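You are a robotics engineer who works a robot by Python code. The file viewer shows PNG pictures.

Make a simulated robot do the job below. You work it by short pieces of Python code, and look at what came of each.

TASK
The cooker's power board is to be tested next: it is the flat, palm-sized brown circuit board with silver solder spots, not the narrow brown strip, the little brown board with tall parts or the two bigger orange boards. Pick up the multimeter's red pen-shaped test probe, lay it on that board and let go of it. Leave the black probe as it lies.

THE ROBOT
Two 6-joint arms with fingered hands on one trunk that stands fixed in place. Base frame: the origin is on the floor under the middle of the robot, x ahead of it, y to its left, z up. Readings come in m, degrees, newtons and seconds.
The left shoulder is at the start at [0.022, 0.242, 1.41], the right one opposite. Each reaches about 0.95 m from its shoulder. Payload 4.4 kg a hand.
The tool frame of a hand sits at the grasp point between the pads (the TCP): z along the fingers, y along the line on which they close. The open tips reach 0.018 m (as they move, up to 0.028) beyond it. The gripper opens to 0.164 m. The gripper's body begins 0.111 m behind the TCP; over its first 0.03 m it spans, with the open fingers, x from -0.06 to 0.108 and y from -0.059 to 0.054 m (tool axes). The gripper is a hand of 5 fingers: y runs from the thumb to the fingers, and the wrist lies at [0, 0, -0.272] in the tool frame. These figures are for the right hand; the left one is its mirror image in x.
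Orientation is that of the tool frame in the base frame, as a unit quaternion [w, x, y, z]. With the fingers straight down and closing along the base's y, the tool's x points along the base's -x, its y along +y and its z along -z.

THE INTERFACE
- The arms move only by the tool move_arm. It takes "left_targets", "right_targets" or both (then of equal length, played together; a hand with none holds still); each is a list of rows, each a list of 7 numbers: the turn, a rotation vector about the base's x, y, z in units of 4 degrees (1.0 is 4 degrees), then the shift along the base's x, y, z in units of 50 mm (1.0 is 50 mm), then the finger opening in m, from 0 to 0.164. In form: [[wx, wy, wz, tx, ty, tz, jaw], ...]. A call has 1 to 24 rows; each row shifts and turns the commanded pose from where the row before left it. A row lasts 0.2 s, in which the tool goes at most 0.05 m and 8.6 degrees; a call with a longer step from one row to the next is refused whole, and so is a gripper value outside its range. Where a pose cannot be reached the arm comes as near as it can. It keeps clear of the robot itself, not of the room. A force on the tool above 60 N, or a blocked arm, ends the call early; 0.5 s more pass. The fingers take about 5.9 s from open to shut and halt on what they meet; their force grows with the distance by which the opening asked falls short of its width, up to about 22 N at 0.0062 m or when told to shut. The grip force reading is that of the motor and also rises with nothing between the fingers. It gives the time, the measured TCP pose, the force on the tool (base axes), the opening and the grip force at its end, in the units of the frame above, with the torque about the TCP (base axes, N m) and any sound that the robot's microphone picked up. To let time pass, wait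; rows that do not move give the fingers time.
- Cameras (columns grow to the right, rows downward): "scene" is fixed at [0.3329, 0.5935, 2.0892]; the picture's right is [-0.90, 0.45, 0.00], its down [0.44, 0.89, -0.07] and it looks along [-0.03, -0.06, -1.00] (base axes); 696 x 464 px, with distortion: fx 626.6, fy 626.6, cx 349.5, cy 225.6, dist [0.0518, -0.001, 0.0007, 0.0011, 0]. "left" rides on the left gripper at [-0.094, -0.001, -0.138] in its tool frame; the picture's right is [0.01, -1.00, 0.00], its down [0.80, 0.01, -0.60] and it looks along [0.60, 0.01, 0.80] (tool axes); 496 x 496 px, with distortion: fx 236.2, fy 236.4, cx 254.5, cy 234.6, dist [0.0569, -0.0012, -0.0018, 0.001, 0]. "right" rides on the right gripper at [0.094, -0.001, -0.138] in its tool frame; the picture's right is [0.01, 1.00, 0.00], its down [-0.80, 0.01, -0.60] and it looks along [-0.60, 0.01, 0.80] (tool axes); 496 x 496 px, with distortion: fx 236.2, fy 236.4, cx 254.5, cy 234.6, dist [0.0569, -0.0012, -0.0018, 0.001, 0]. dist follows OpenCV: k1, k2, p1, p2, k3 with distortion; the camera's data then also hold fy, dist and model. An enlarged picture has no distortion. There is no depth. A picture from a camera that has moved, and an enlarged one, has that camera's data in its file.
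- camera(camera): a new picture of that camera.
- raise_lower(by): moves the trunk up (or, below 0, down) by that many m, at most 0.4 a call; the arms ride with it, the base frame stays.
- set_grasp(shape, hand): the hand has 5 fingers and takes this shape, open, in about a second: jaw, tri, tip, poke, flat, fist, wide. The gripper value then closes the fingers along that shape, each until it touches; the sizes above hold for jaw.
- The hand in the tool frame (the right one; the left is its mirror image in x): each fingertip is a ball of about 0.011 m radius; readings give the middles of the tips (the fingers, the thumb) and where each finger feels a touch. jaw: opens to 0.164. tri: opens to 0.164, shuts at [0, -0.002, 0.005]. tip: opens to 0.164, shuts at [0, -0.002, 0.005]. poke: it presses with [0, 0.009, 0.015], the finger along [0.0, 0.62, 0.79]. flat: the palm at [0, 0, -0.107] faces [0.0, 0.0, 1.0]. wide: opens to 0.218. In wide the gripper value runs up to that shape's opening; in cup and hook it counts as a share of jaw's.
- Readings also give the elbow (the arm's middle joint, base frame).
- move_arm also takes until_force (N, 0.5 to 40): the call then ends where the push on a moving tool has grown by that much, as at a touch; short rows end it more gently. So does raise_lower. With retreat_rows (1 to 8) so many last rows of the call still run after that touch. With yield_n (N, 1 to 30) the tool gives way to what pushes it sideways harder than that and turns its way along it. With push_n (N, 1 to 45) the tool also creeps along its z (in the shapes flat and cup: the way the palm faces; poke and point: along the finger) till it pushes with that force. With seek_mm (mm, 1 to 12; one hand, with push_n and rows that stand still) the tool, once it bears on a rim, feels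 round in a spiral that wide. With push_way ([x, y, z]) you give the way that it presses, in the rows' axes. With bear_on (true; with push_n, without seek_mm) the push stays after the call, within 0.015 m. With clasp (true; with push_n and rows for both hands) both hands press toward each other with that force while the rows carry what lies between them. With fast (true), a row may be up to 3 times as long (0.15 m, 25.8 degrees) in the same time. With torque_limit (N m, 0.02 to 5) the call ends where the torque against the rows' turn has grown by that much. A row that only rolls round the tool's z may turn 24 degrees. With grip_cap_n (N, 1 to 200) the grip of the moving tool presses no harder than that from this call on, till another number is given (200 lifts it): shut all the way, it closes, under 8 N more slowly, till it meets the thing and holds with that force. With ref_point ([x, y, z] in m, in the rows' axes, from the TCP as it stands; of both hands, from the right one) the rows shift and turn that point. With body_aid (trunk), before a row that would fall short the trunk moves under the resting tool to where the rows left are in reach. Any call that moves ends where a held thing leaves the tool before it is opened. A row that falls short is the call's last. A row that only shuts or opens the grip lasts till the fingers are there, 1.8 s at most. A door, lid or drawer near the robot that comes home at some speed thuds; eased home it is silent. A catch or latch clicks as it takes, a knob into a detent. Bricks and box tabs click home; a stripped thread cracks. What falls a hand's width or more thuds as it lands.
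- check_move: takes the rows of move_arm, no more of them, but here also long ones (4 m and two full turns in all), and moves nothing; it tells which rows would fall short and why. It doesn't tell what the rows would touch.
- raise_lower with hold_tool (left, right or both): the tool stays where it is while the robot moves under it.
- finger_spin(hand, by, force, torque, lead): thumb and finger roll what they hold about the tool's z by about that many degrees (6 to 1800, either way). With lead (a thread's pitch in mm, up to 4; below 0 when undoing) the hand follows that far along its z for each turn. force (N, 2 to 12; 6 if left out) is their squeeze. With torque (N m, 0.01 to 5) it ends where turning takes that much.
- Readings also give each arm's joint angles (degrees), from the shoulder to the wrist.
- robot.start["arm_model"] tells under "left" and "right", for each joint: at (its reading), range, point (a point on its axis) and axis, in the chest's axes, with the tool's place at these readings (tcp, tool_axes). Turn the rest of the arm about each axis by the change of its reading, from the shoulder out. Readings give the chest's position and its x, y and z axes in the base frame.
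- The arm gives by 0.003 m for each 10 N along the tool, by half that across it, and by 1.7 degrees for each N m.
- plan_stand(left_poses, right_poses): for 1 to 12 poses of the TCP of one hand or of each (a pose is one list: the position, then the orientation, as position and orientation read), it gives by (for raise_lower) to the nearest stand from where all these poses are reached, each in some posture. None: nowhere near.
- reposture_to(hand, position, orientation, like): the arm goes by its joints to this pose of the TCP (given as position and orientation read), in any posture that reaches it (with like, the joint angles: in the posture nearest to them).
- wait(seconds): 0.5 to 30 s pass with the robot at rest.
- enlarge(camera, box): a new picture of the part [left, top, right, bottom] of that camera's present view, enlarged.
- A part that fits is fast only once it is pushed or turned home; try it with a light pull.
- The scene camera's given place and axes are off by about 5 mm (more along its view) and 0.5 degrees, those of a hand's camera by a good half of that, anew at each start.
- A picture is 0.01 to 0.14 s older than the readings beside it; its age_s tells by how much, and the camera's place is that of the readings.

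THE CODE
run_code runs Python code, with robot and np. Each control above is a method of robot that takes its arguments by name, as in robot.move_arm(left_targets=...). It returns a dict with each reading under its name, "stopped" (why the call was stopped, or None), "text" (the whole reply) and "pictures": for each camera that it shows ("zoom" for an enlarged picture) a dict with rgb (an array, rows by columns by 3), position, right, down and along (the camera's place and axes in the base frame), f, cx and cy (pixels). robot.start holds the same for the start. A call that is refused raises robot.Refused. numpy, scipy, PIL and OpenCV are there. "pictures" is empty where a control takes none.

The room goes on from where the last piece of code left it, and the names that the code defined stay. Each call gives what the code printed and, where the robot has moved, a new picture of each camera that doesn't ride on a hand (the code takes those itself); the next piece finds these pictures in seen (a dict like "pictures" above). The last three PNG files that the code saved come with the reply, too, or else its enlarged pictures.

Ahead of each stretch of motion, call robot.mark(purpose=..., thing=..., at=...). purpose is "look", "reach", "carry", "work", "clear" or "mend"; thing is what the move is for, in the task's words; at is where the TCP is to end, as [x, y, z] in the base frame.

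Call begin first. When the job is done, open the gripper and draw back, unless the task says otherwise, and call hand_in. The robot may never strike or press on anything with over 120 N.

Request:
begin()

```text
The code runs in /workdir/runs/start0.
time: 0.0
left_position: [0.3872, 0.4567, 1.0245]
left_orientation: [0.0, 0.0, 1.0, 0.0]
left_wrist_force: [0.3, 1.2, 0.5]
left_ft_torque: [0.02, 0.01, -0.03]
left_grip_width: 0.164
left_grasp_force: 0.0
left_shape: jaw
left_fingertips: [[-0.0437, 0.0919, 0.006], [-0.0137, 0.0925, 0.0061], [0.0138, 0.0932, 0.0056], [0.043, 0.0924, 0.0053], [0.0, -0.0967, 0.0034]]
left_joint angles: [4.5, 58.4, 0.0, 112.7, 61.7, -105.5, 111.2]
left_elbow: [0.0744, 0.5407, 1.2286]
right_position: [0.6329, 0.0535, 1.0198]
right_orientation: [-0.001, 0.001, 1.0, -0.001]
right_wrist_force: [-0.3, -0.6, -0.1]
right_ft_torque: [-0.02, 0.0, 0.02]
right_grip_width: 0.1638
right_grasp_force: 0.0
right_shape: jaw
right_fingertips: [[0.0428, 0.0936, 0.0074], [0.0136, 0.0927, 0.0066], [-0.0147, 0.0928, 0.0073], [-0.0431, 0.0927, 0.0069], [-0.0005, -0.0954, 0.0042]]
right_joint angles: [66.4, -12.4, 0.0, 37.1, 3.9, -98.0, -62.3]
right_elbow: [0.3352, -0.0997, 1.28]
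trunk travel left (down, up): [-0.662, 0.08]
chest position: [0.0094, 0.0051, 1.4104]
chest axes: [[1.0, 0.0, -0.0074], [0.0, 1.0, -0.0041], [0.0074, 0.0041, 1.0]]
at 0 s; pictures: scene
```

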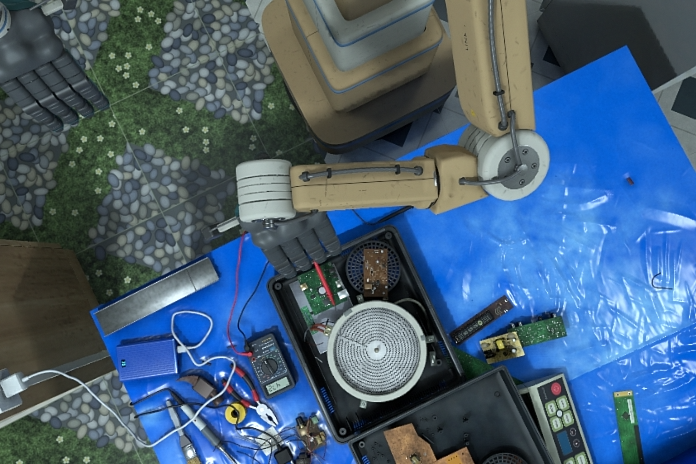

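```python
from PIL import Image
import cv2
def save(p,name):
    Image.fromarray(np.asarray(p['rgb']).astype(np.uint8)).save(name)
print(robot.start.keys())
print(robot.start['arm_model'])
z=robot.enlarge(camera='scene',box=[220,200,460,400])
print(z['text'])
save(z['pictures']['zoom'],'z1.png')
print({k:v for k,v in z['pictures']['zoom'].items() if k!='rgb'}, z['pictures']['zoom']['rgb'].shape)
r=robot.camera(camera='right'); print(r['text'])
save(r['pictures']['right'],'r0.png')
r0=r['pictures']['right']
l=robot.camera(camera='left'); save(l['pictures']['left'],'l0.png'); l0=l['pictures']['left']
print({k:v for k,v in r0.items() if k!='rgb'})
```

```text
dict_keys(['stopped', 'text', 'time', 'left_position', 'left_orientation', 'left_wrist_force', 'left_ft_torque', 'left_grip_width', 'left_grasp_force', 'left_shape', 'left_fingertips', 'left_joint angles', 'left_elbow', 'right_position', 'right_orientation', 'right_wrist_force', 'right_ft_torque', 'right_grip_width', 'right_grasp_force', 'right_shape', 'right_fingertips', 'right_joint angles', 'right_elbow', 'trunk travel left (down, up)', 'chest position', 'chest axes', 'pictures', 'arm_model'])
{'left': {'at': [4.48, 58.41, 0.0, 112.75, 61.73, -105.46, 111.23], 'range': [[-66.0, 170.0], [-23.0, 147.0], [0.0, 0.0], [2.0, 144.0], [-164.0, 164.0], [-115.0, 115.0], [-172.0, 172.0]], 'point': [[0.0115, 0.1647, 0.0018], [0.0132, 0.2366, 0.0022], [0.0197, 0.3271, -0.0528], [0.0657, 0.5376, -0.1784], [0.1729, 0.5249, -0.1636], [0.3715, 0.4469, -0.1026], [0.3722, 0.4472, -0.1576]], 'axis': [[0.0018, -0.9541, -0.2994], [0.9965, -0.0234, 0.0805], [0.0, 0.0, 0.0], [0.0566, -0.521, -0.8517], [-0.8951, 0.3515, -0.2744], [-0.3628, -0.9318, -0.0102], [-0.0114, -0.0065, 0.9999]], 'slides': [False, False, False, False, False, False,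 False], 'tcp': [0.3746, 0.4487, -0.3746], 'tool_axes': [[-0.9999, 0.0007, -0.0114], [0.0007, 1.0, 0.0065], [0.0114, 0.0065, -0.9999]]}, 'right': {'at': [66.37, -12.37, 0.0, 37.12, 3.93, -98.05, -62.34], 'range': [[-66.0, 170.0], [-23.0, 147.0], [0.0, 0.0], [2.0, 144.0], [-164.0, 164.0], [-115.0, 115.0], [-172.0, 172.0]], 'point': [[0.0115, -0.1762, 0.0004], [0.0309, -0.2444, 0.0124], [0.1158, -0.2051, -0.0377], [0.3259, -0.1053, -0.1275], [0.4226, -0.0573, -0.1419], [0.6171, 0.0441, -0.1079], [0.6178, 0.0444, -0.1629]], 'axis': [[-0.0018, -0.9565, 0.2916], [-0.3955, -0.2672, -0.8787], [0.0, 0.0, 0.0], [0.4516, -0.8897, 0.0673], [0.8764, 0.4565, 0.1535], [0.462, -0.8869, -0.0004], [0.0119, 0.0067, -0.9999]], 'slides': [False, False, False, False, False, False, False], 'tcp': [0.6204, 0.0459, -0.3798], 'tool_axes': [[-0.9999, 0.0025, -0.0119], [0.0024, 1.0, 0.0067], [0.0119, 0.0067, -0.9999]]}}
2.31 times; it has an f, cx and cy of its own
{'position': array([0.3329, 0.5935, 2.0892]), 'right': array([-0.8955,  0.4451,  0.    ]), 'down': array([ 0.4441,  0.8934, -0.0681]), 'along': array([-0.0303, -0.061 , -0.9977]), 'f': 1446.0, 'cx': 369.8, 'cy': 59.0, 'age_s': 0.08} (460, 696, 3)
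taken
{'position': array([0.5396, 0.0524, 1.1575]), 'right': array([-0.0083,  1.    , -0.0019]), 'down': array([0.802 , 0.0078, 0.5973]), 'along': array([ 0.5972,  0.0033, -0.802 ]), 'f': 236.2, 'cx': 254.5, 'cy': 234.6, 'fy': 236.4, 'dist': array([ 0.0569, -0.0012, -0.0018,  0.001 ,  0.    ]), 'model': 'radial', 'age_s': 0.035}
at 0 s; pictures: z1.png, r0.png, l0.png
```

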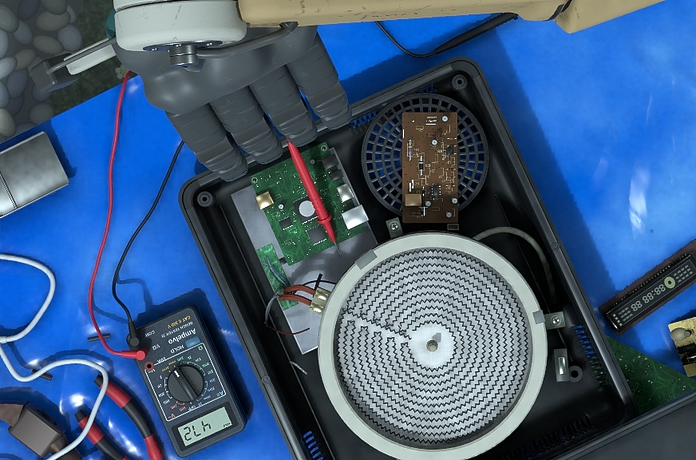

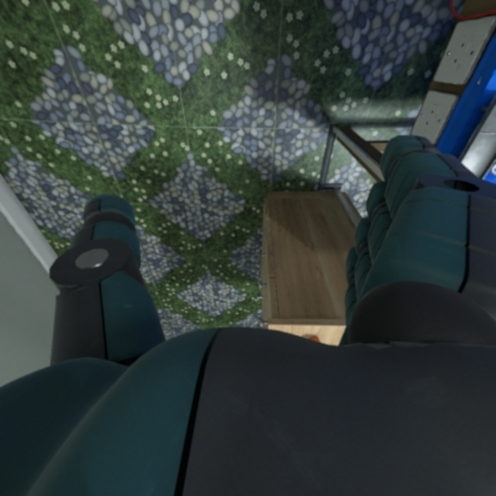

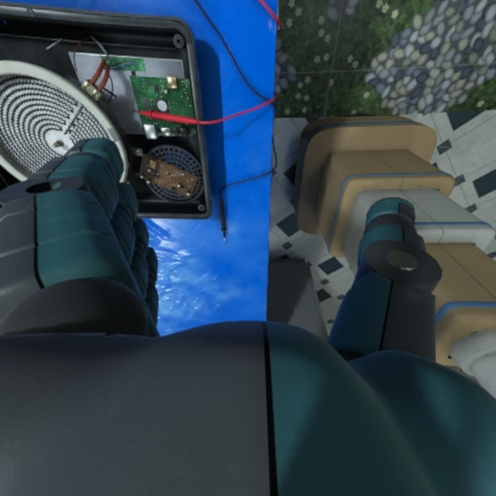

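```python
s0=robot.start['pictures']['scene']
Z={}
def zoom(cam,box,name):
    z=robot.enlarge(camera=cam,box=box)['pictures']['zoom']; Z[name]=z; save(z,name+'.png'); print(name,{k:v for k,v in z.items() if k!='rgb'},z['rgb'].shape); return z
zoom('scene',[280,230,410,317],'s_a')
zoom('scene',[360,280,636,464],'s_b')
zoom('left',[120,70,250,200],'l_a')
```

```text
s_a {'position': array([0.3329, 0.5935, 2.0892]), 'right': array([-0.8955,  0.4451,  0.    ]), 'down': array([ 0.4441,  0.8934, -0.0681]), 'along': array([-0.0303, -0.061 , -0.9977]), 'f': 3315.6, 'cx': 371.8, 'cy': -23.2, 'age_s': 0.08} (460, 696, 3)
s_b {'position': array([0.3329, 0.5935, 2.0892]), 'right': array([-0.8955,  0.4451,  0.    ]), 'down': array([ 0.4441,  0.8934, -0.0681]), 'along': array([-0.0303, -0.061 , -0.9977]), 'f': 1576.4, 'cx': -21.0, 'cy': -135.2, 'age_s': 0.08} (460, 696, 3)
l_a {'position': array([0.4809, 0.4556, 1.1624]), 'right': array([-0.0118, -0.9999,  0.0011]), 'down': array([-0.7991,  0.0101,  0.6011]), 'along': array([-0.6011,  0.0063, -0.7992]), 'f': 917.4, 'cx': 513.2, 'cy': 624.0, 'age_s': 0.016} (496, 496, 3)
at 0 s; pictures: s_a.png, s_b.png, l_a.png
```

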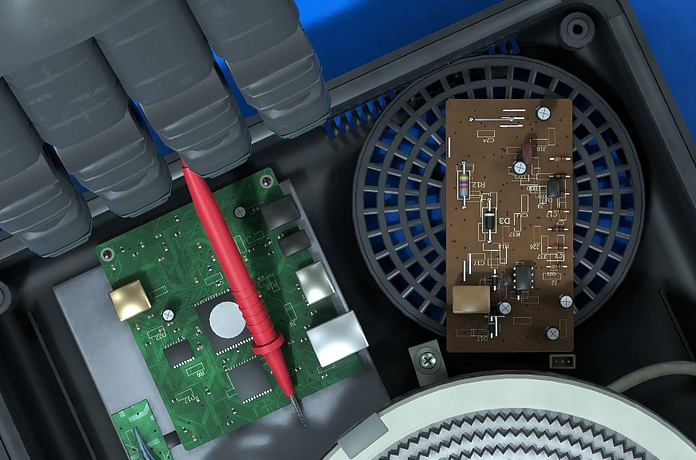

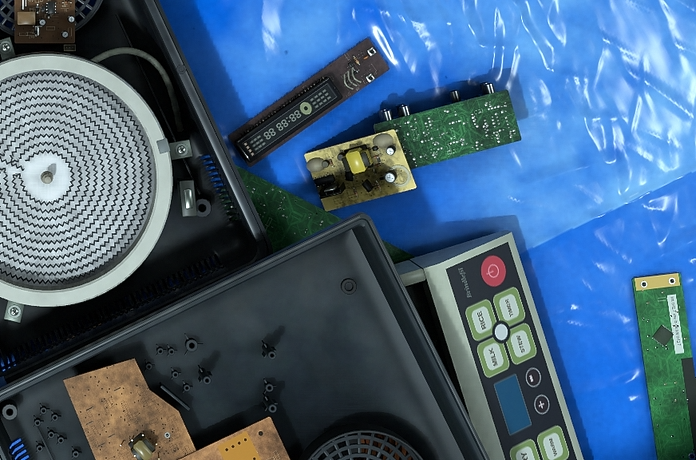

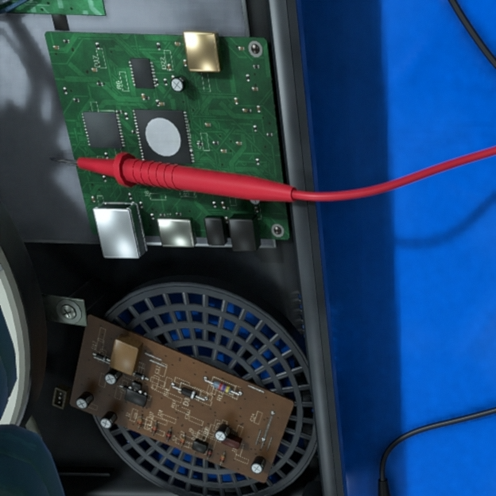

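```python
zoom('scene',[240,370,381,464],'s_c')
zoom('left',[128,75,211,158],'l_b')
zoom('left',[130,130,213,213],'l_c')
```

```text
s_c {'position': array([0.3329, 0.5935, 2.0892]), 'right': array([-0.8955,  0.4451,  0.    ]), 'down': array([ 0.4441,  0.8934, -0.0681]), 'along': array([-0.0303, -0.061 , -0.9977]), 'f': 3104.0, 'cx': 540.5, 'cy': -711.8, 'age_s': 0.08} (460, 696, 3)
l_b {'position': array([0.4809, 0.4556, 1.1624]), 'right': array([-0.0118, -0.9999,  0.0011]), 'down': array([-0.7991,  0.0101,  0.6011]), 'along': array([-0.6011,  0.0063, -0.7992]), 'f': 1437.1, 'cx': 754.1, 'cy': 946.6, 'age_s': 0.016} (496, 496, 3)
l_c {'position': array([0.4809, 0.4556, 1.1624]), 'right': array([-0.0118, -0.9999,  0.0011]), 'down': array([-0.7991,  0.0101,  0.6011]), 'along': array([-0.6011,  0.0063, -0.7992]), 'f': 1431.5, 'cx': 744.1, 'cy': 624.3, 'age_s': 0.016} (496, 496, 3)
at 0 s; pictures: s_c.png, l_b.png, l_c.png
```

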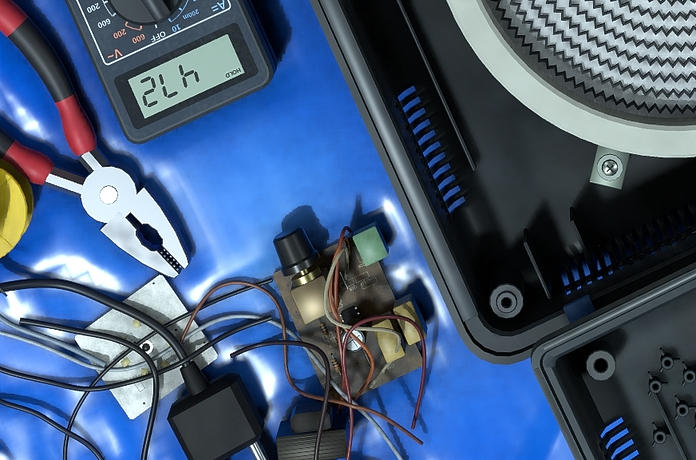

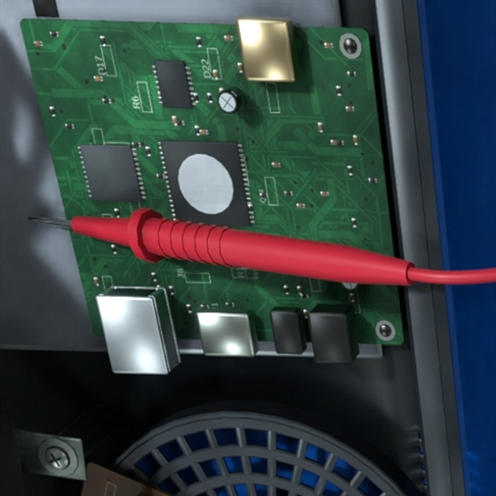

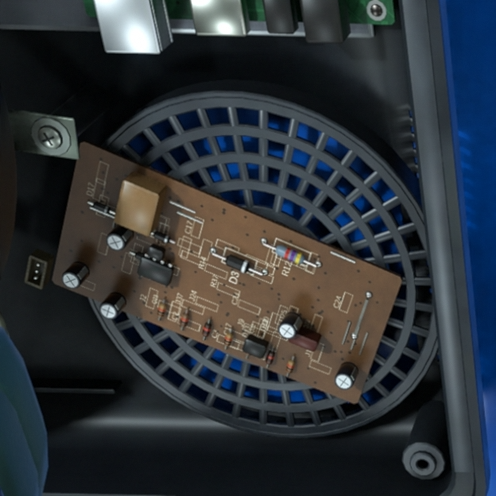

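```python
zoom('left',[100,0,350,250],'l_d')
zoom('scene',[170,190,380,330],'s_d')
zoom('right',[396,0,496,200],'r_a')
```

```text
l_d {'position': array([0.4809, 0.4556, 1.1624]), 'right': array([-0.0118, -0.9999,  0.0011]), 'down': array([-0.7991,  0.0101,  0.6011]), 'along': array([-0.6011,  0.0063, -0.7992]), 'f': 476.7, 'cx': 305.2, 'cy': 456.6, 'age_s': 0.016} (496, 496, 3)
s_d {'position': array([0.3329, 0.5935, 2.0892]), 'right': array([-0.8955,  0.4451,  0.    ]), 'down': array([ 0.4441,  0.8934, -0.0681]), 'along': array([-0.0303, -0.061 , -0.9977]), 'f': 2061.3, 'cx': 592.0, 'cy': 116.9, 'age_s': 0.08} (460, 696, 3)
r_a {'position': array([0.5396, 0.0524, 1.1575]), 'right': array([-0.0083,  1.    , -0.0019]), 'down': array([0.802 , 0.0078, 0.5973]), 'along': array([ 0.5972,  0.0033, -0.802 ]), 'f': 628.6, 'cx': -165.1, 'cy': 582.1, 'age_s': 0.035} (496, 496, 3)
at 0 s; pictures: l_d.png, s_d.png, r_a.png
```

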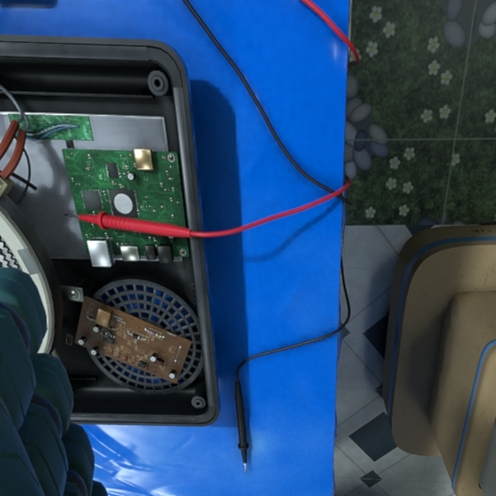

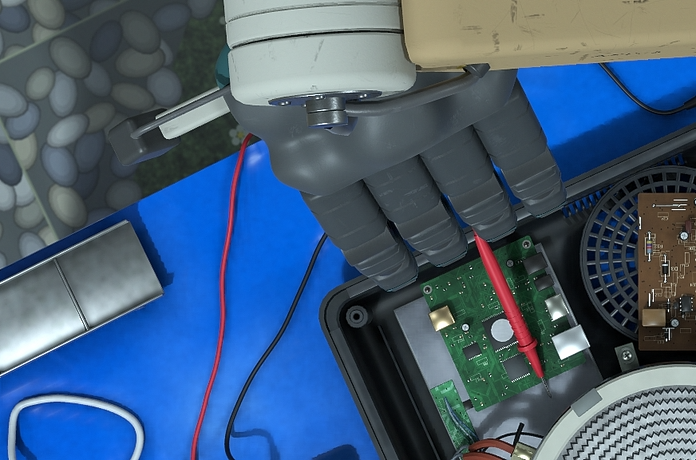

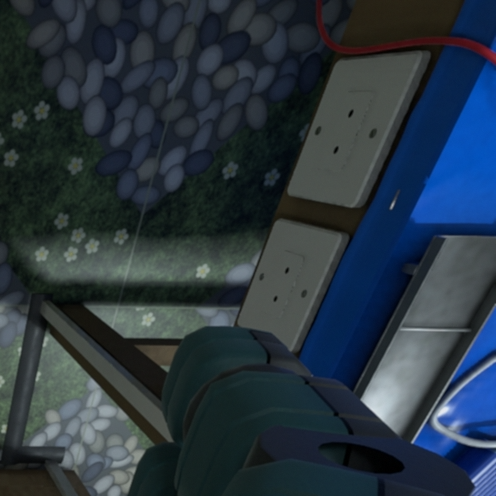

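```python
def ray(p,uv):
    if 'dist' in p and p['dist'] is not None:
        K=np.array([[p['f'],0,p['cx']],[0,p.get('fy',p['f']),p['cy']],[0,0,1]])
        x,y=cv2.undistortPoints(np.array([[uv]],float),K,np.array(p['dist']))[0,0]
    else:
        x=(uv[0]-p['cx'])/p['f']; y=(uv[1]-p['cy'])/p['f']
    d=np.array(p['along'])+x*np.array(p['right'])+y*np.array(p['down'])
    return np.array(p['position']),d/np.linalg.norm(d)
def tri(*obs):
    A=np.zeros((3,3));b=np.zeros(3);R=[ray(p,uv) for p,uv in obs]
    for o,d in R:
        M=np.eye(3)-np.outer(d,d);A+=M;b+=M@o
    X=np.linalg.solve(A,b)
    return X,[np.linalg.norm(np.cross(X-o,d)) for o,d in R]
def onz(p,uv,z):
    o,d=ray(p,uv); return o+d*(z-o[2])/d[2]
def proj(p,X):
    v=np.array(X)-p['position']; c=np.array([v@p['right'],v@p['down'],v@p['along']])
    if 'dist' in p and p['dist'] is not None:
        K=np.array([[p['f'],0,p['cx']],[0,p.get('fy',p['f']),p['cy']],[0,0,1]])
        return cv2.projectPoints(c[None],np.zeros(3),np.zeros(3),K,np.array(p['dist']))[0][0,0]
    return np.array([p['cx']+p['f']*c[0]/c[2],p['cy']+p['f']*c[1]/c[2]])
np.set_printoptions(precision=4,suppress=True)
C={'hole1':((107,254),'l_b',(350,45)),'hole2':((266,181),'l_b',(385,329)),'cap':((167,315),'l_b',(227,101)),'chip':((227,320),'l_b',(205,183)),
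'tip':((305,427),'l_b',(28,218)),'front':((291,394),'l_b',(72,224)),'collar':((268,344),'l_b',(146,235)),'rear':((185,166),'l_b',(411,273)),
'screw':((427,359),'l_c',(48,137)),'b1':((446,99),'l_c',(402,277)),'b2':((571,98),'l_c',(358,403)),'b3':((574,352),'l_c',(52,283)),'b4':((447,351),'l_c',(82,142)),
'c1':((543,113),'l_c',(344,381)),'c2':((519,168),'l_c',(288,330)),'c3':((566,301),'l_c',(108,310)),'c4':((552,333),'l_c',(71,280)),'c5':((505,308),'l_c',(116,240)),
'relay':((471,299),'l_c',(138,206)),'gold':((129,300),'l_b',(264,50)),'eth':((337,339),'l_b',(133,332)),'usb':((315,283),'l_b',(225,334)),'blk1':((294,242),'l_b',(286,332)),'blk2':((281,212),'l_b',(331,337)),
'ic':((523,278),'l_c',(154,268))}
P={}
for k,(a,n,b) in C.items():
    X,e=tri((Z['s_a'],a),(Z[n],b)); P[k]=X; print(k,X,np.round(e,4))
```

```text
hole1 [0.4422 0.5641 0.7051] [0.0014 0.0014]
hole2 [0.3694 0.5667 0.7038] [0.0015 0.0015]
cap [0.4304 0.5978 0.7134] [0.0014 0.0014]
chip [0.4096 0.6109 0.7063] [0.0015 0.0015]
tip [0.4005 0.665  0.7039] [0.0017 0.0017]
front [0.3996 0.6501 0.7096] [0.002 0.002]
collar [0.3982 0.6271 0.7168] [0.0015 0.0015]
rear [0.3945 0.5471 0.7478] [0.0009 0.0009]
screw [0.3426 0.6611 0.7378] [0.002 0.002]
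b1 [0.2871 0.57   0.7117] [0.0017 0.0017]
b2 [0.2404 0.5927 0.7118] [0.0017 0.0017]
b3 [0.2867 0.6867 0.7131] [0.0017 0.0017]
b4 [0.3335 0.6628 0.7139] [0.0017 0.0017]
c1 [0.2542 0.5931 0.7218] [0.0017 0.0017]
c2 [0.2731 0.6087 0.7214] [0.0015 0.0015]
c3 [0.2808 0.6662 0.722 ] [0.0019 0.0019]
c4 [0.2917 0.6752 0.7226] [0.0018 0.0018]
c5 [0.3044 0.6575 0.721 ] [0.0018 0.0018]
relay [0.3152 0.648  0.72  ] [0.0017 0.0017]
gold [0.4419 0.5853 0.713 ] [0.0015 0.0015]
eth [0.372  0.6381 0.7156] [0.0017 0.0017]
usb [0.3699 0.6135 0.7093] [0.0015 0.0015]
blk1 [0.3703 0.5947 0.7103] [0.0017 0.0017]
blk2 [0.3694 0.5811 0.7123] [0.0015 0.0015]
ic [0.2922 0.6503 0.7149] [0.002 0.002]
at 0 s; pictures: none, as the robot has not moved
```

```python
zoom('scene',[255,215,425,328],'s_e')
zoom('left',[70,10,290,230],'l_e')
def ortho(p,z,xr=(0.19,0.53),yr=(0.50,0.74),res=0.0004):
    xs=np.arange(xr[0],xr[1],res); ys=np.arange(yr[1],yr[0],-res)
    X,Y=np.meshgrid(xs,ys); V=np.stack([X,Y,np.full_like(X,z)],-1)-p['position']
    a=V@p['along']; u=p['cx']+p['f']*(V@p['right'])/a; v=p['cy']+p['f']*(V@p['down'])/a
    im=cv2.remap(np.asarray(p['rgb']).astype(np.uint8),u.astype(np.float32),v.astype(np.float32),cv2.INTER_CUBIC)
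    im=(255*(im/255.)**0.7).astype(np.uint8).copy()
    for x in np.arange(np.ceil(xr[0]/0.02)*0.02,xr[1],0.02):
        c=int(round((x-xr[0])/res)); cv2.putText(im,'%.2f'%x,(c-15,12),0,0.4,(255,255,0),1)
        for y in np.arange(np.ceil(yr[0]/0.02)*0.02,yr[1],0.02):
            r=int(round((yr[1]-y)/res)); cv2.drawMarker(im,(c,r),(255,255,0),cv2.MARKER_CROSS,5,1)
    for y in np.arange(np.ceil(yr[0]/0.02)*0.02,yr[1],0.02):
        r=int(round((yr[1]-y)/res)); cv2.putText(im,'%.2f'%y,(0,r-3),0,0.4,(255,255,0),1)
    return im
Image.fromarray(ortho(Z['s_e'],0.745)).save('o1.png')
Image.fromarray(ortho(Z['l_e'],0.745)).save('o2.png')
zoom('scene',[0,0,200,140],'s_hand')
print(tri((Z['s_a'],(577,29)),(Z['l_c'],(424,463))))
print(tri((Z['s_d'],(357,317)),(Z['l_d'],(157,81))))
```

```text
s_e {'position': array([0.3329, 0.5935, 2.0892]), 'right': array([-0.8955,  0.4451,  0.    ]), 'down': array([ 0.4441,  0.8934, -0.0681]), 'along': array([-0.0303, -0.061 , -0.9977]), 'f': 2553.3, 'cx': 386.7, 'cy': 43.2, 'age_s': 0.08} (460, 696, 3)
l_e {'position': array([0.4809, 0.4556, 1.1624]), 'right': array([-0.0118, -0.9999,  0.0011]), 'down': array([-0.7991,  0.0101,  0.6011]), 'along': array([-0.6011,  0.0063, -0.7992]), 'f': 546.1, 'cx': 414.0, 'cy': 499.4, 'age_s': 0.016} (496, 496, 3)
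s_hand {'position': array([0.3329, 0.5935, 2.0892]), 'right': array([-0.8955,  0.4451,  0.    ]), 'down': array([ 0.4441,  0.8934, -0.0681]), 'along': array([-0.0303, -0.061 , -0.9977]), 'f': 2068.5, 'cx': 1161.4, 'cy': 738.6, 'age_s': 0.08} (460, 696, 3)
(array([0.2265, 0.5684, 0.7298]), [np.float64(0.0015061463267832626), np.float64(0.0015061463267831655)])
(array([0.4902, 0.5602, 0.7293]), [np.float64(0.0017704196446847328), np.float64(0.0017704196446848134)])
at 0 s; pictures: o1.png, o2.png, s_hand.png
```

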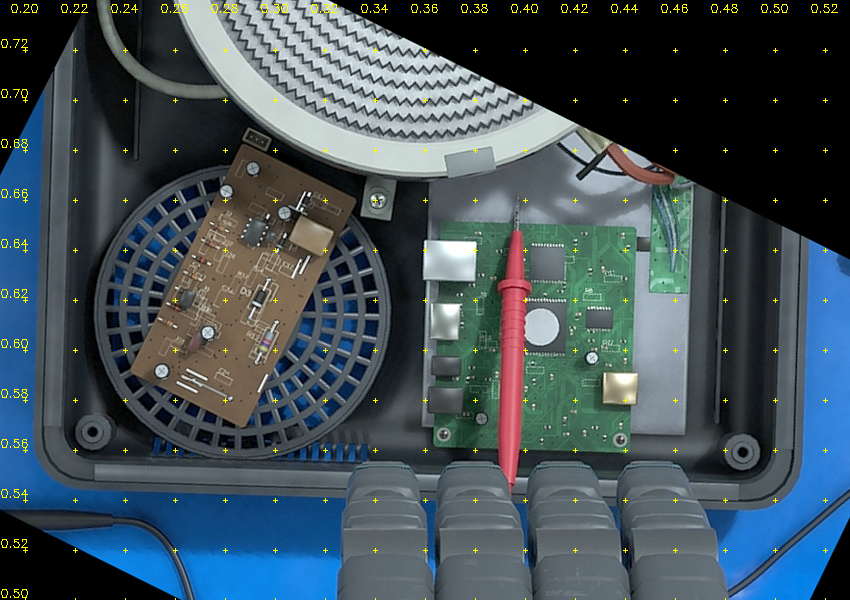

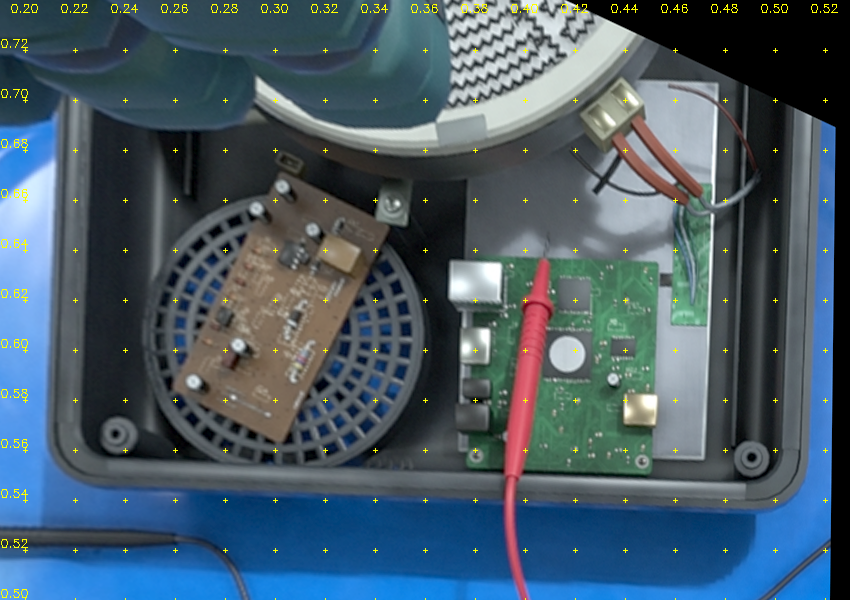

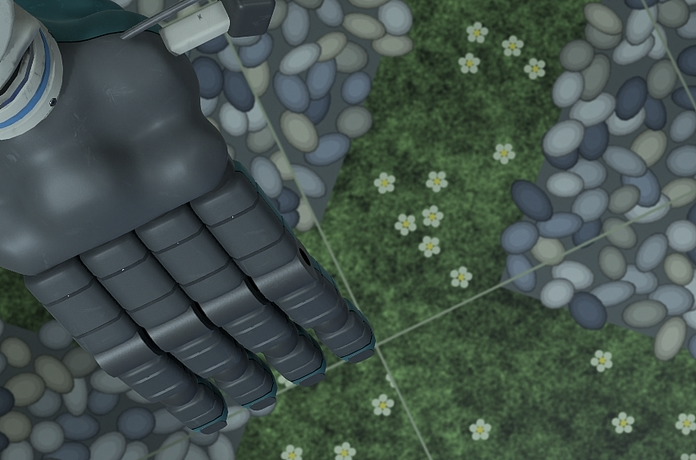

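```python
robot.mark(purpose='reach',thing="multimeter's red test probe",at=[0.397,0.603,0.733])
r=robot.set_grasp(shape='tri',hand='left'); print(r['text'])
l1=robot.camera(camera='left')['pictures']['left']; save(l1,'l1.png')
```

```text
time: 0.9
left_position: [0.3868, 0.4562, 1.0243]
left_orientation: [-0.001, 0.001, 1.0, -0.001]
left_wrist_force: [0.6, 0.1, -0.7]
left_ft_torque: [0.03, -0.03, -0.03]
left_grip_width: 0.164
left_grasp_force: 0.1
left_shape: tri
left_fingertips: [[-0.0437, 0.0919, 0.006], [-0.0137, 0.0925, 0.0061], [0.0138, 0.0932, 0.0056], [0.043, 0.0924, 0.0053], [0.0, -0.0967, 0.0034]]
left_joint angles: [4.5, 58.4, 0.0, 112.7, 61.8, -105.5, 111.2]
left_elbow: [0.0756, 0.5423, 1.2274]
right_position: [0.6319, 0.0535, 1.0201]
right_orientation: [-0.002, 0.002, 1.0, -0.002]
right_wrist_force: [-0.4, -0.7, 0.1]
right_ft_torque: [-0.01, 0.02, -0.03]
right_grip_width: 0.1638
right_grasp_force: 0.0
right_shape: jaw
right_fingertips: [[0.0428, 0.0936, 0.0074], [0.0136, 0.0927, 0.0066], [-0.0147, 0.0928, 0.0073], [-0.0431, 0.0927, 0.0069], [-0.0005, -0.0954, 0.0042]]
right_joint angles: [66.4, -12.3, 0.0, 37.0, 4.0, -98.1, -62.3]
right_elbow: [0.3352, -0.0997, 1.28]
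trunk travel left (down, up): [-0.662, 0.08]
chest position: [0.0095, 0.005, 1.4104]
chest axes: [[1.0, 0.0, -0.0074], [0.0, 1.0, -0.004], [0.0074, 0.004, 1.0]]
at 1 s; pictures: scene, l1.png
```

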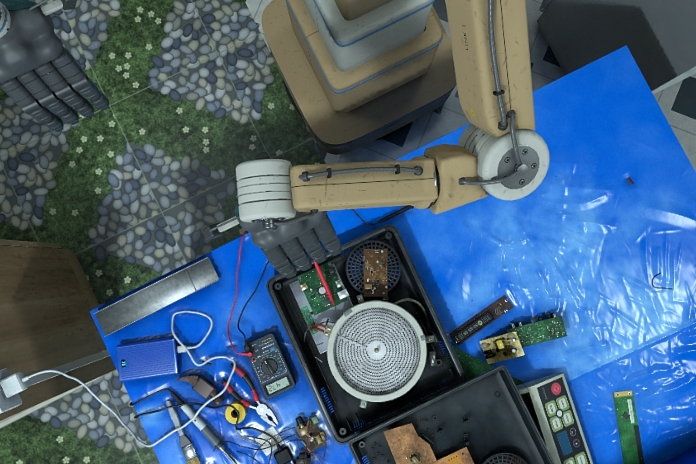

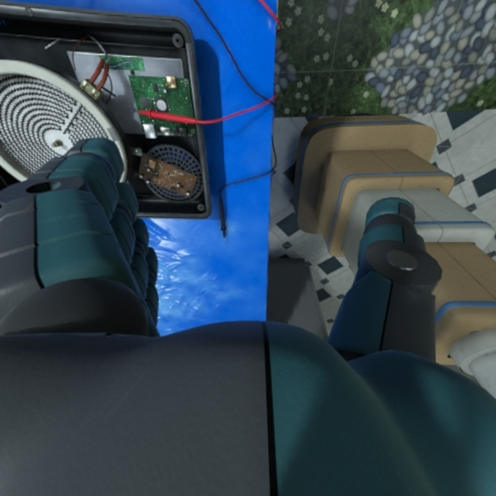

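```python
from scipy.spatial.transform import Rotation as Rot
def q2R(q): return Rot.from_quat([q[1],q[2],q[3],q[0]])
def R2q(R): x,y,z,w=R.as_quat(); return [w,x,y,z]
Rdown=q2R([0,0,1,0])
def pose(yaw,pitch=0,roll=0):
    # pitch>0: tool x end dips (about tool y)
    return Rot.from_euler('z',yaw,degrees=True)*Rdown*Rot.from_euler('y',-pitch,degrees=True)*Rot.from_euler('x',roll,degrees=True)
def row(p0,R0,p1,R1,j):
    return list(np.degrees((R1*R0.inv()).as_rotvec())/4)+list((np.array(p1)-np.array(p0))/0.05)+[float(j)]
cur_p=np.array(r['left_position']); cur_R=q2R(r['left_orientation'])
print(pose(-93,15).as_matrix())
for yaw,s in ((-93,1),(87,-1)):
    W=[(cur_p,cur_R),([0.397,0.603,0.83],pose(yaw,15*s)),([0.397,0.603,0.73],pose(yaw,15*s)),([0.397,0.603,0.79],pose(yaw,15*s)),([0.287,0.628,0.79],pose(yaw-22,0)),([0.287,0.628,0.73],pose(yaw-22,-5*s))]
    rows=[row(*W[i],*W[i+1],0.04) for i in range(len(W)-1)]
    print(yaw,robot.check_move(left_targets=rows)['text'])
```

```text
[[ 0.0506  0.9986 -0.0135]
 [ 0.9646 -0.0523 -0.2585]
 [-0.2588 -0.     -0.9659]]
-93 left hand would fall short: row 2, 3 (row 2: the arm is stretched; short by 0.036 m and 0.0 degrees; another posture of the arm reaches the last pose; with body_aid the robot looks for a place from which the rows are in reach)
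left fingertips at the last pose, as now bent (base frame): [[0.352, 0.55, 0.723], [0.364, 0.576, 0.726], [0.376, 0.602, 0.728], [0.388, 0.628, 0.73], [0.198, 0.669, 0.729]]
87 left hand would fall short: row 2, 3 (row 2: the arm is stretched; short by 0.036 m and 0.0 degrees; another posture of the arm reaches the last pose; with body_aid the robot looks for a place from which the rows are in reach)
left fingertips at the last pose, as now bent (base frame): [[0.219, 0.706, 0.73], [0.207, 0.68, 0.728], [0.195, 0.655, 0.725], [0.183, 0.628, 0.723], [0.373, 0.587, 0.729]]
at 1 s; pictures: scene
```

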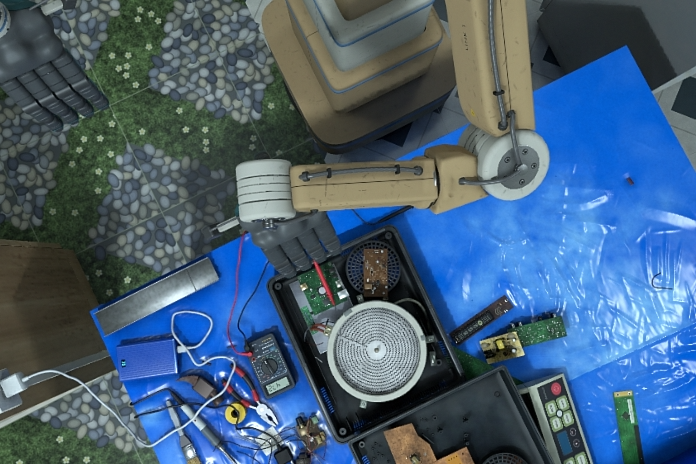

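```python
yaw=-93
W=[([0.397,0.603,0.83],pose(yaw,15)),([0.397,0.603,0.72],pose(yaw,20)),([0.397,0.603,0.72],pose(yaw,0)),([0.287,0.628,0.79],pose(yaw-22,0)),([0.287,0.628,0.72],pose(yaw-22,-10))]
print(robot.plan_stand(left_poses=[list(p)+R2q(R) for p,R in W])['text'])
```

```text
by: -0.2
at 1 s; pictures: scene
```

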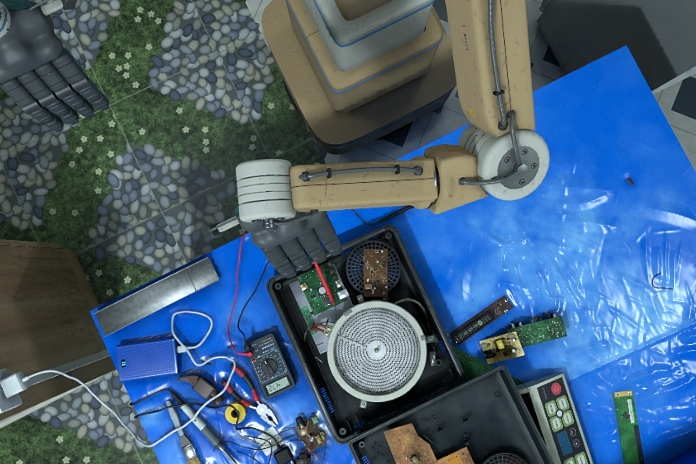

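```python
for dz in (0.13,0.16,0.2):
    WW=[(cur_p,cur_R)]+[(np.array(p)+[0,0,dz],R) for p,R in W]
    rows=[row(*WW[i],*WW[i+1],0.04) for i in range(len(WW)-1)]
    print(dz,robot.check_move(left_targets=rows)['text'])
```

```text
0.13 every row is in reach
left fingertips at the last pose, as now bent (base frame): [[0.352, 0.551, 0.839], [0.364, 0.577, 0.844], [0.376, 0.602, 0.849], [0.388, 0.628, 0.854], [0.198, 0.669, 0.849]]
0.16 every row is in reach
left fingertips at the last pose, as now bent (base frame): [[0.352, 0.551, 0.869], [0.364, 0.577, 0.874], [0.376, 0.602, 0.879], [0.388, 0.628, 0.884], [0.198, 0.669, 0.879]]
0.2 every row is in reach
left fingertips at the last pose, as now bent (base frame): [[0.352, 0.551, 0.909], [0.364, 0.577, 0.914], [0.376, 0.602, 0.919], [0.388, 0.628, 0.924], [0.198, 0.669, 0.919]]
at 1 s; pictures: scene
```

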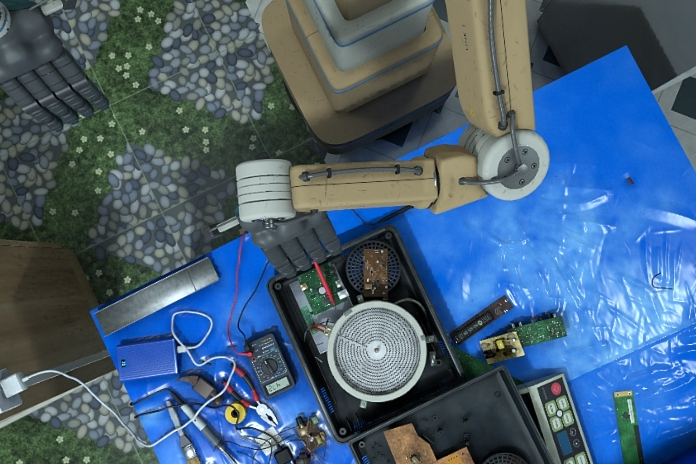

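```python
def show(r):
    for k in ('stopped','time','left_position','left_orientation','left_wrist_force','left_ft_torque','left_grip_width','left_grasp_force','left_fingertips','left_joint angles'):
        print(k,r.get(k))
    for k in r:
        if k not in robot.start: print('*',k,r[k])
def line(p0,R0,p1,R1,n,j,ease=True):
    p0=np.array(p0,float);p1=np.array(p1,float); rv=(R1*R0.inv()).as_rotvec()
    t=np.linspace(0,1,n+1); s=t*t*(3-2*t) if ease else t
    js=np.broadcast_to(j,(n,))
    return [list(np.degrees(rv)*d/4)+list((p1-p0)*d/0.05)+[float(jj)] for d,jj in zip(np.diff(s),js)]
robot.mark(purpose='reach',thing="multimeter's red test probe",at=[0.397,0.606,0.82])
r=robot.raise_lower(by=-0.14); show(r)
if r['stopped'] is None:
    cur_p=np.array(r['left_position']); cur_R=q2R(r['left_orientation'])
    rows=line(cur_p,cur_R,[0.397,0.606,0.82],pose(-93,10),20,0.05)
    r=robot.move_arm(left_targets=rows); print(r['text'])
l2=robot.camera(camera='left')['pictures']['left']; save(l2,'l2.png')
zoom('scene',[200,170,440,330],'s_f')
```

```text
stopped None
time 3.1
left_position [0.385, 0.4558, 0.8858]
left_orientation [-0.001, 0.001, 1.0, 0.0]
left_wrist_force [-0.2, -0.3, 0.1]
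left_ft_torque [0.02, -0.01, 0.03]
left_grip_width 0.164
left_grasp_force 0.0
left_fingertips [[-0.0437, 0.0919, 0.006], [-0.0137, 0.0925, 0.0061], [0.0138, 0.0932, 0.0056], [0.043, 0.0924, 0.0053], [0.0, -0.0967, 0.0034]]
left_joint angles [4.4, 59.6, 0.0, 113.3, 62.8, -104.5, 111.9]
time: 7.9
left_position: [0.396, 0.6064, 0.8232]
left_orientation: [0.059, 0.721, 0.688, -0.066]
left_wrist_force: [0.6, -0.6, -0.1]
left_ft_torque: [-0.02, -0.01, -0.02]
left_grip_width: 0.0507
left_grasp_force: 0.1
left_shape: tri
left_fingertips: [[-0.0424, 0.0364, 0.008], [-0.0139, 0.0366, 0.0065], [0.0143, 0.0366, 0.0072], [0.0425, 0.037, 0.0067], [0.0, -0.0398, 0.0033]]
left_joint angles: [5.9, 64.0, 0.0, 75.6, 73.3, -90.8, -13.9]
left_elbow: [0.0791, 0.559, 1.1201]
right_position: [0.6328, 0.0527, 0.8791]
right_orientation: [-0.002, 0.002, 1.0, -0.002]
right_wrist_force: [-0.1, 0.0, -0.3]
right_ft_torque: [0.0, -0.03, 0.01]
right_grip_width: 0.1638
right_grasp_force: 0.0
right_shape: jaw
right_fingertips: [[0.0428, 0.0936, 0.0074], [0.0136, 0.0927, 0.0066], [-0.0147, 0.0928, 0.0073], [-0.0431, 0.0927, 0.0069], [-0.0005, -0.0954, 0.0042]]
right_joint angles: [66.2, -12.3, 0.0, 39.0, 3.5, -99.2, -62.3]
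right_elbow: [0.337, -0.1008, 1.1319]
left joints allow a turn about the tool's z of: [150.0, -180.0]
trunk travel left (down, up): [-0.522, 0.22]
chest position: [0.0123, 0.0065, 1.2689]
chest axes: [[0.9998, -0.0001, -0.0209], [0.0, 1.0, -0.0047], [0.0209, 0.0047, 0.9998]]
s_f {'position': array([0.3329, 0.5935, 2.0892]), 'right': array([-0.8955,  0.4451,  0.    ]), 'down': array([ 0.4441,  0.8934, -0.0681]), 'along': array([-0.0303, -0.061 , -0.9977]), 'f': 1803.1, 'cx': 432.5, 'cy': 159.9, 'age_s': 0.069} (460, 696, 3)
at 8 s; pictures: scene, l2.png, s_f.png
```

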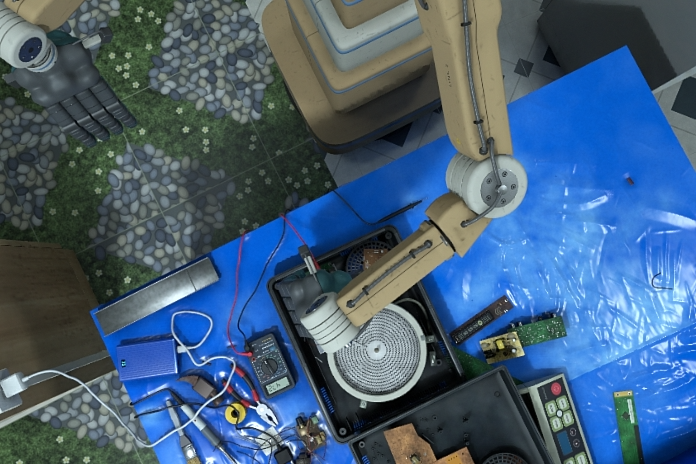

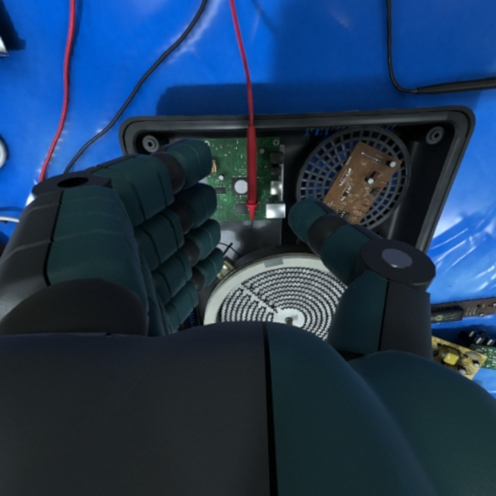

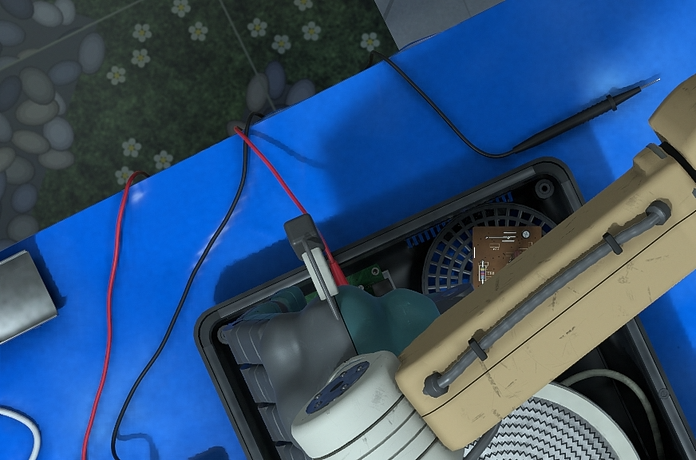

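```python
zoom('left',[190,105,310,225],'m_a')
zoom('left',[295,115,425,245],'m_b')
zoom('left',[170,170,350,350],'m_c')
```

```text
m_a {'position': array([0.3941, 0.5384, 0.9734]), 'right': array([-0.9984,  0.0572,  0.0036]), 'down': array([0.0528, 0.8926, 0.4477]), 'along': array([ 0.0223,  0.4472, -0.8942]), 'f': 980.4, 'cx': 266.6, 'cy': 531.4, 'age_s': 0.037} (496, 496, 3)
m_b {'position': array([0.3941, 0.5384, 0.9734]), 'right': array([-0.9984,  0.0572,  0.0036]), 'down': array([0.0528, 0.8926, 0.4477]), 'along': array([ 0.0223,  0.4472, -0.8942]), 'f': 917.4, 'cx': -150.9, 'cy': 455.7, 'age_s': 0.037} (496, 496, 3)
m_c {'position': array([0.3941, 0.5384, 0.9734]), 'right': array([-0.9984,  0.0572,  0.0036]), 'down': array([0.0528, 0.8926, 0.4477]), 'along': array([ 0.0223,  0.4472, -0.8942]), 'f': 656.4, 'cx': 233.3, 'cy': 178.5, 'age_s': 0.037} (496, 496, 3)
at 8 s; pictures: m_a.png, m_b.png, m_c.png
```

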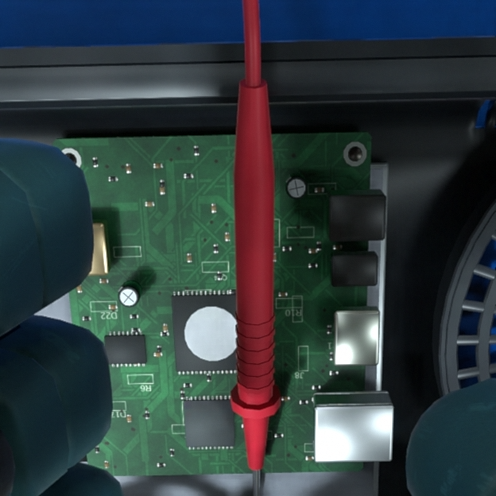

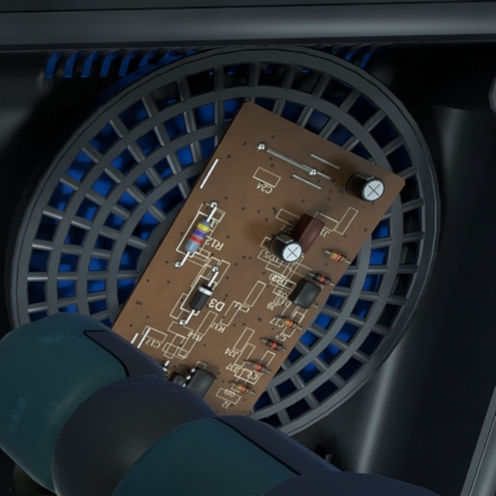

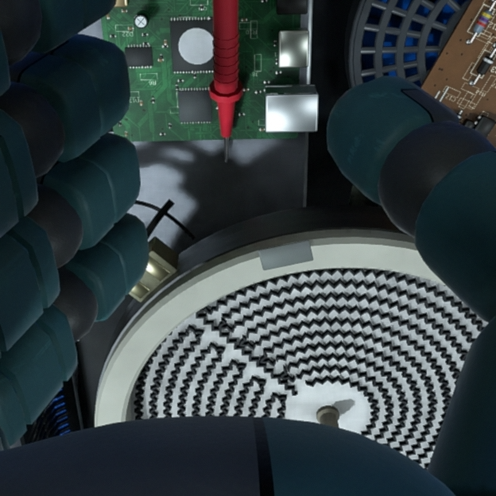

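```python
from scipy.optimize import least_squares
OB={k:[('s_a',a),(n,b)] for k,(a,n,b) in C.items()}
for k,n,uv in [('hole2','m_a',(355,154)),('hole1','m_a',(70,159)),('cap','m_a',(128,296)),('chip','m_a',(211,333)),('front','m_a',(255.5,468)),('collar','m_a',(256,403)),('rear','m_a',(253,85)),
 ('eth','m_a',(354,434)),('usb','m_a',(358,338)),('blk1','m_a',(355,269)),('blk2','m_a',(359,217)),('tip','m_c',(226,162)),
 ('b1','m_b',(248,98)),('b2','m_b',(406,180)),('c1','m_b',(373,189)),('c2','m_b',(292,252))]:
    OB[k].append((n,uv))
OB['clipA']=[('s_a',(350,459)),('m_c',(263,269))]
OB['clipB']=[('s_a',(388,432)),('m_c',(313,260))]
OB['boss1']=[('s_a',(577,29)),('l_c',(424,463))]
def adj(p,d):
    q=dict(p); M=np.stack([p['right'],p['down'],p['along']],1)
    q['position']=p['position']+M@d[:3]; M2=M@Rot.from_rotvec(d[3:]).as_matrix()
    q['right'],q['down'],q['along']=M2.T; return q
def cam(n,x): return adj(Z[n],x[:6] if n.startswith('s_') else x[6:12])
def BA():
    keys=list(OB); X0=np.array([tri(*[(Z[n],uv) for n,uv in OB[k]])[0] for k in keys])
    def f(x):
        cs={n:cam(n,x) for n in {n for k in keys for n,_ in OB[k]}}
        res=[x[:3]/[0.005,0.005,0.008],x[3:6]/np.radians(0.5),x[6:9]/0.003,x[9:12]/np.radians(0.3)]
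        for i,k in enumerate(keys):
            for n,uv in OB[k]: res.append((proj(cs[n],x[12+3*i:15+3*i])-uv)/2.0)
        return np.concatenate(res)
    s=least_squares(f,np.r_[np.zeros(12),X0.ravel()],x_scale=0.01)
    sd=np.sqrt(np.diag(np.linalg.inv(s.jac.T@s.jac)))
    print('cost',s.cost,s.x[:12])
    for i,k in enumerate(keys): P[k]=s.x[12+3*i:15+3*i]; print(k,P[k],sd[12+3*i:15+3*i])
    return s.x[:12]
cx_=BA()
p=cam('m_a',cx_)
for z in (0.735,0.74,0.745): print(z,onz(p,(200,100),z),onz(p,(200,65),z),onz(p,(200,45),z), '|',onz(cam('l_b',cx_),(396,200),z),onz(cam('l_b',cx_),(437,200),z))
# fingertip overlay
def tips(r):
    return np.array(r['left_position'])+q2R(r['left_orientation']).apply(np.array(r['left_fingertips']))
z=zoom('left',[130,100,370,340],'m_d'); im=np.asarray(z['rgb']).astype(np.uint8); im=(255*(im/255.)**0.6).astype(np.uint8).copy()
for pp,col in ((z,(255,255,0)),(cam('m_d',cx_),(255,0,255))):
  for t in tips(r):
    v=t-pp['position']; v/=np.linalg.norm(v); a=np.cross(v,[1,0,0]); a/=np.linalg.norm(a); b=np.cross(v,a)
    pts=np.array([proj(pp,t+0.011*(a*np.cos(u)+b*np.sin(u))) for u in np.linspace(0,6.3,40)])
    cv2.polylines(im,[pts.round().astype(np.int32)],True,col,1)
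Image.fromarray(im).resize((992,992)).save('ov.png')
```

```text
cost 4.396748889531707 [-0.      0.0003  0.003  -0.0007 -0.0019  0.0052  0.0008 -0.0003 -0.0007
 -0.0023  0.0012 -0.0011]
hole1 [0.4433 0.5625 0.7107] [0.0007 0.0008 0.004 ]
hole2 [0.3713 0.5653 0.7101] [0.001  0.0009 0.0046]
cap [0.4316 0.596  0.7184] [0.0008 0.0009 0.0041]
chip [0.4111 0.6088 0.7119] [0.0009 0.001  0.0043]
tip [0.4021 0.6628 0.7088] [0.0011 0.0013 0.0042]
front [0.4014 0.6481 0.7144] [0.001  0.0012 0.0041]
collar [0.3999 0.6252 0.7225] [0.001  0.0011 0.0042]
rear [0.3956 0.5462 0.7522] [0.0009 0.0007 0.0042]
screw [0.3447 0.6593 0.7423] [0.0013 0.0013 0.0042]
b1 [0.2896 0.5683 0.7182] [0.0015 0.001  0.0043]
b2 [0.2432 0.5915 0.7175] [0.0017 0.0012 0.0042]
b3 [0.2891 0.6845 0.7179] [0.0016 0.0015 0.0043]
b4 [0.3356 0.6608 0.7188] [0.0014 0.0014 0.0043]
c1 [0.2569 0.5916 0.727 ] [0.0017 0.0012 0.0041]
c2 [0.2756 0.6071 0.727 ] [0.0016 0.0012 0.0042]
c3 [0.2833 0.6643 0.7269] [0.0016 0.0014 0.0043]
c4 [0.2941 0.6732 0.7274] [0.0015 0.0015 0.0043]
c5 [0.3067 0.6556 0.7259] [0.0015 0.0014 0.0043]
relay [0.3174 0.6461 0.725 ] [0.0014 0.0013 0.0043]
gold [0.4431 0.5836 0.7184] [0.0008 0.0011 0.0048]
eth [0.3737 0.6363 0.7209] [0.0011 0.0012 0.0042]
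usb [0.3716 0.6116 0.7146] [0.0011 0.0011 0.0044]
blk1 [0.3722 0.5929 0.716 ] [0.001  0.001  0.0045]
blk2 [0.3712 0.5795 0.7181] [0.001  0.0009 0.0045]
ic [0.2946 0.6485 0.72  ] [0.0015 0.0014 0.0043]
clipA [0.389  0.679  0.7699] [0.0013 0.0014 0.0039]
clipB [0.3706 0.6763 0.7697] [0.0013 0.0014 0.0039]
boss1 [0.2294 0.5673 0.7352] [0.0018 0.0013 0.0045]
0.735 [0.4078 0.5495 0.735 ] [0.4072 0.5425 0.735 ] [0.4068 0.5385 0.735 ] | [0.41   0.5509 0.735 ] [0.4098 0.5399 0.735 ]
0.74 [0.4075 0.5493 0.74  ] [0.4069 0.5424 0.74  ] [0.4065 0.5385 0.74  ] | [0.4108 0.5498 0.74  ] [0.4107 0.5389 0.74  ]
0.745 [0.4072 0.549  0.745 ] [0.4066 0.5423 0.745 ] [0.4063 0.5385 0.745 ] | [0.4116 0.5486 0.745 ] [0.4115 0.5379 0.745 ]
m_d {'position': array([0.3941, 0.5384, 0.9734]), 'right': array([-0.9984,  0.0572,  0.0036]), 'down': array([0.0528, 0.8926, 0.4477]), 'along': array([ 0.0223,  0.4472, -0.8942]), 'f': 495.3, 'cx': 257.4, 'cy': 276.6, 'age_s': 0.037} (496, 496, 3)
at 8 s; pictures: m_d.png, ov.png
```

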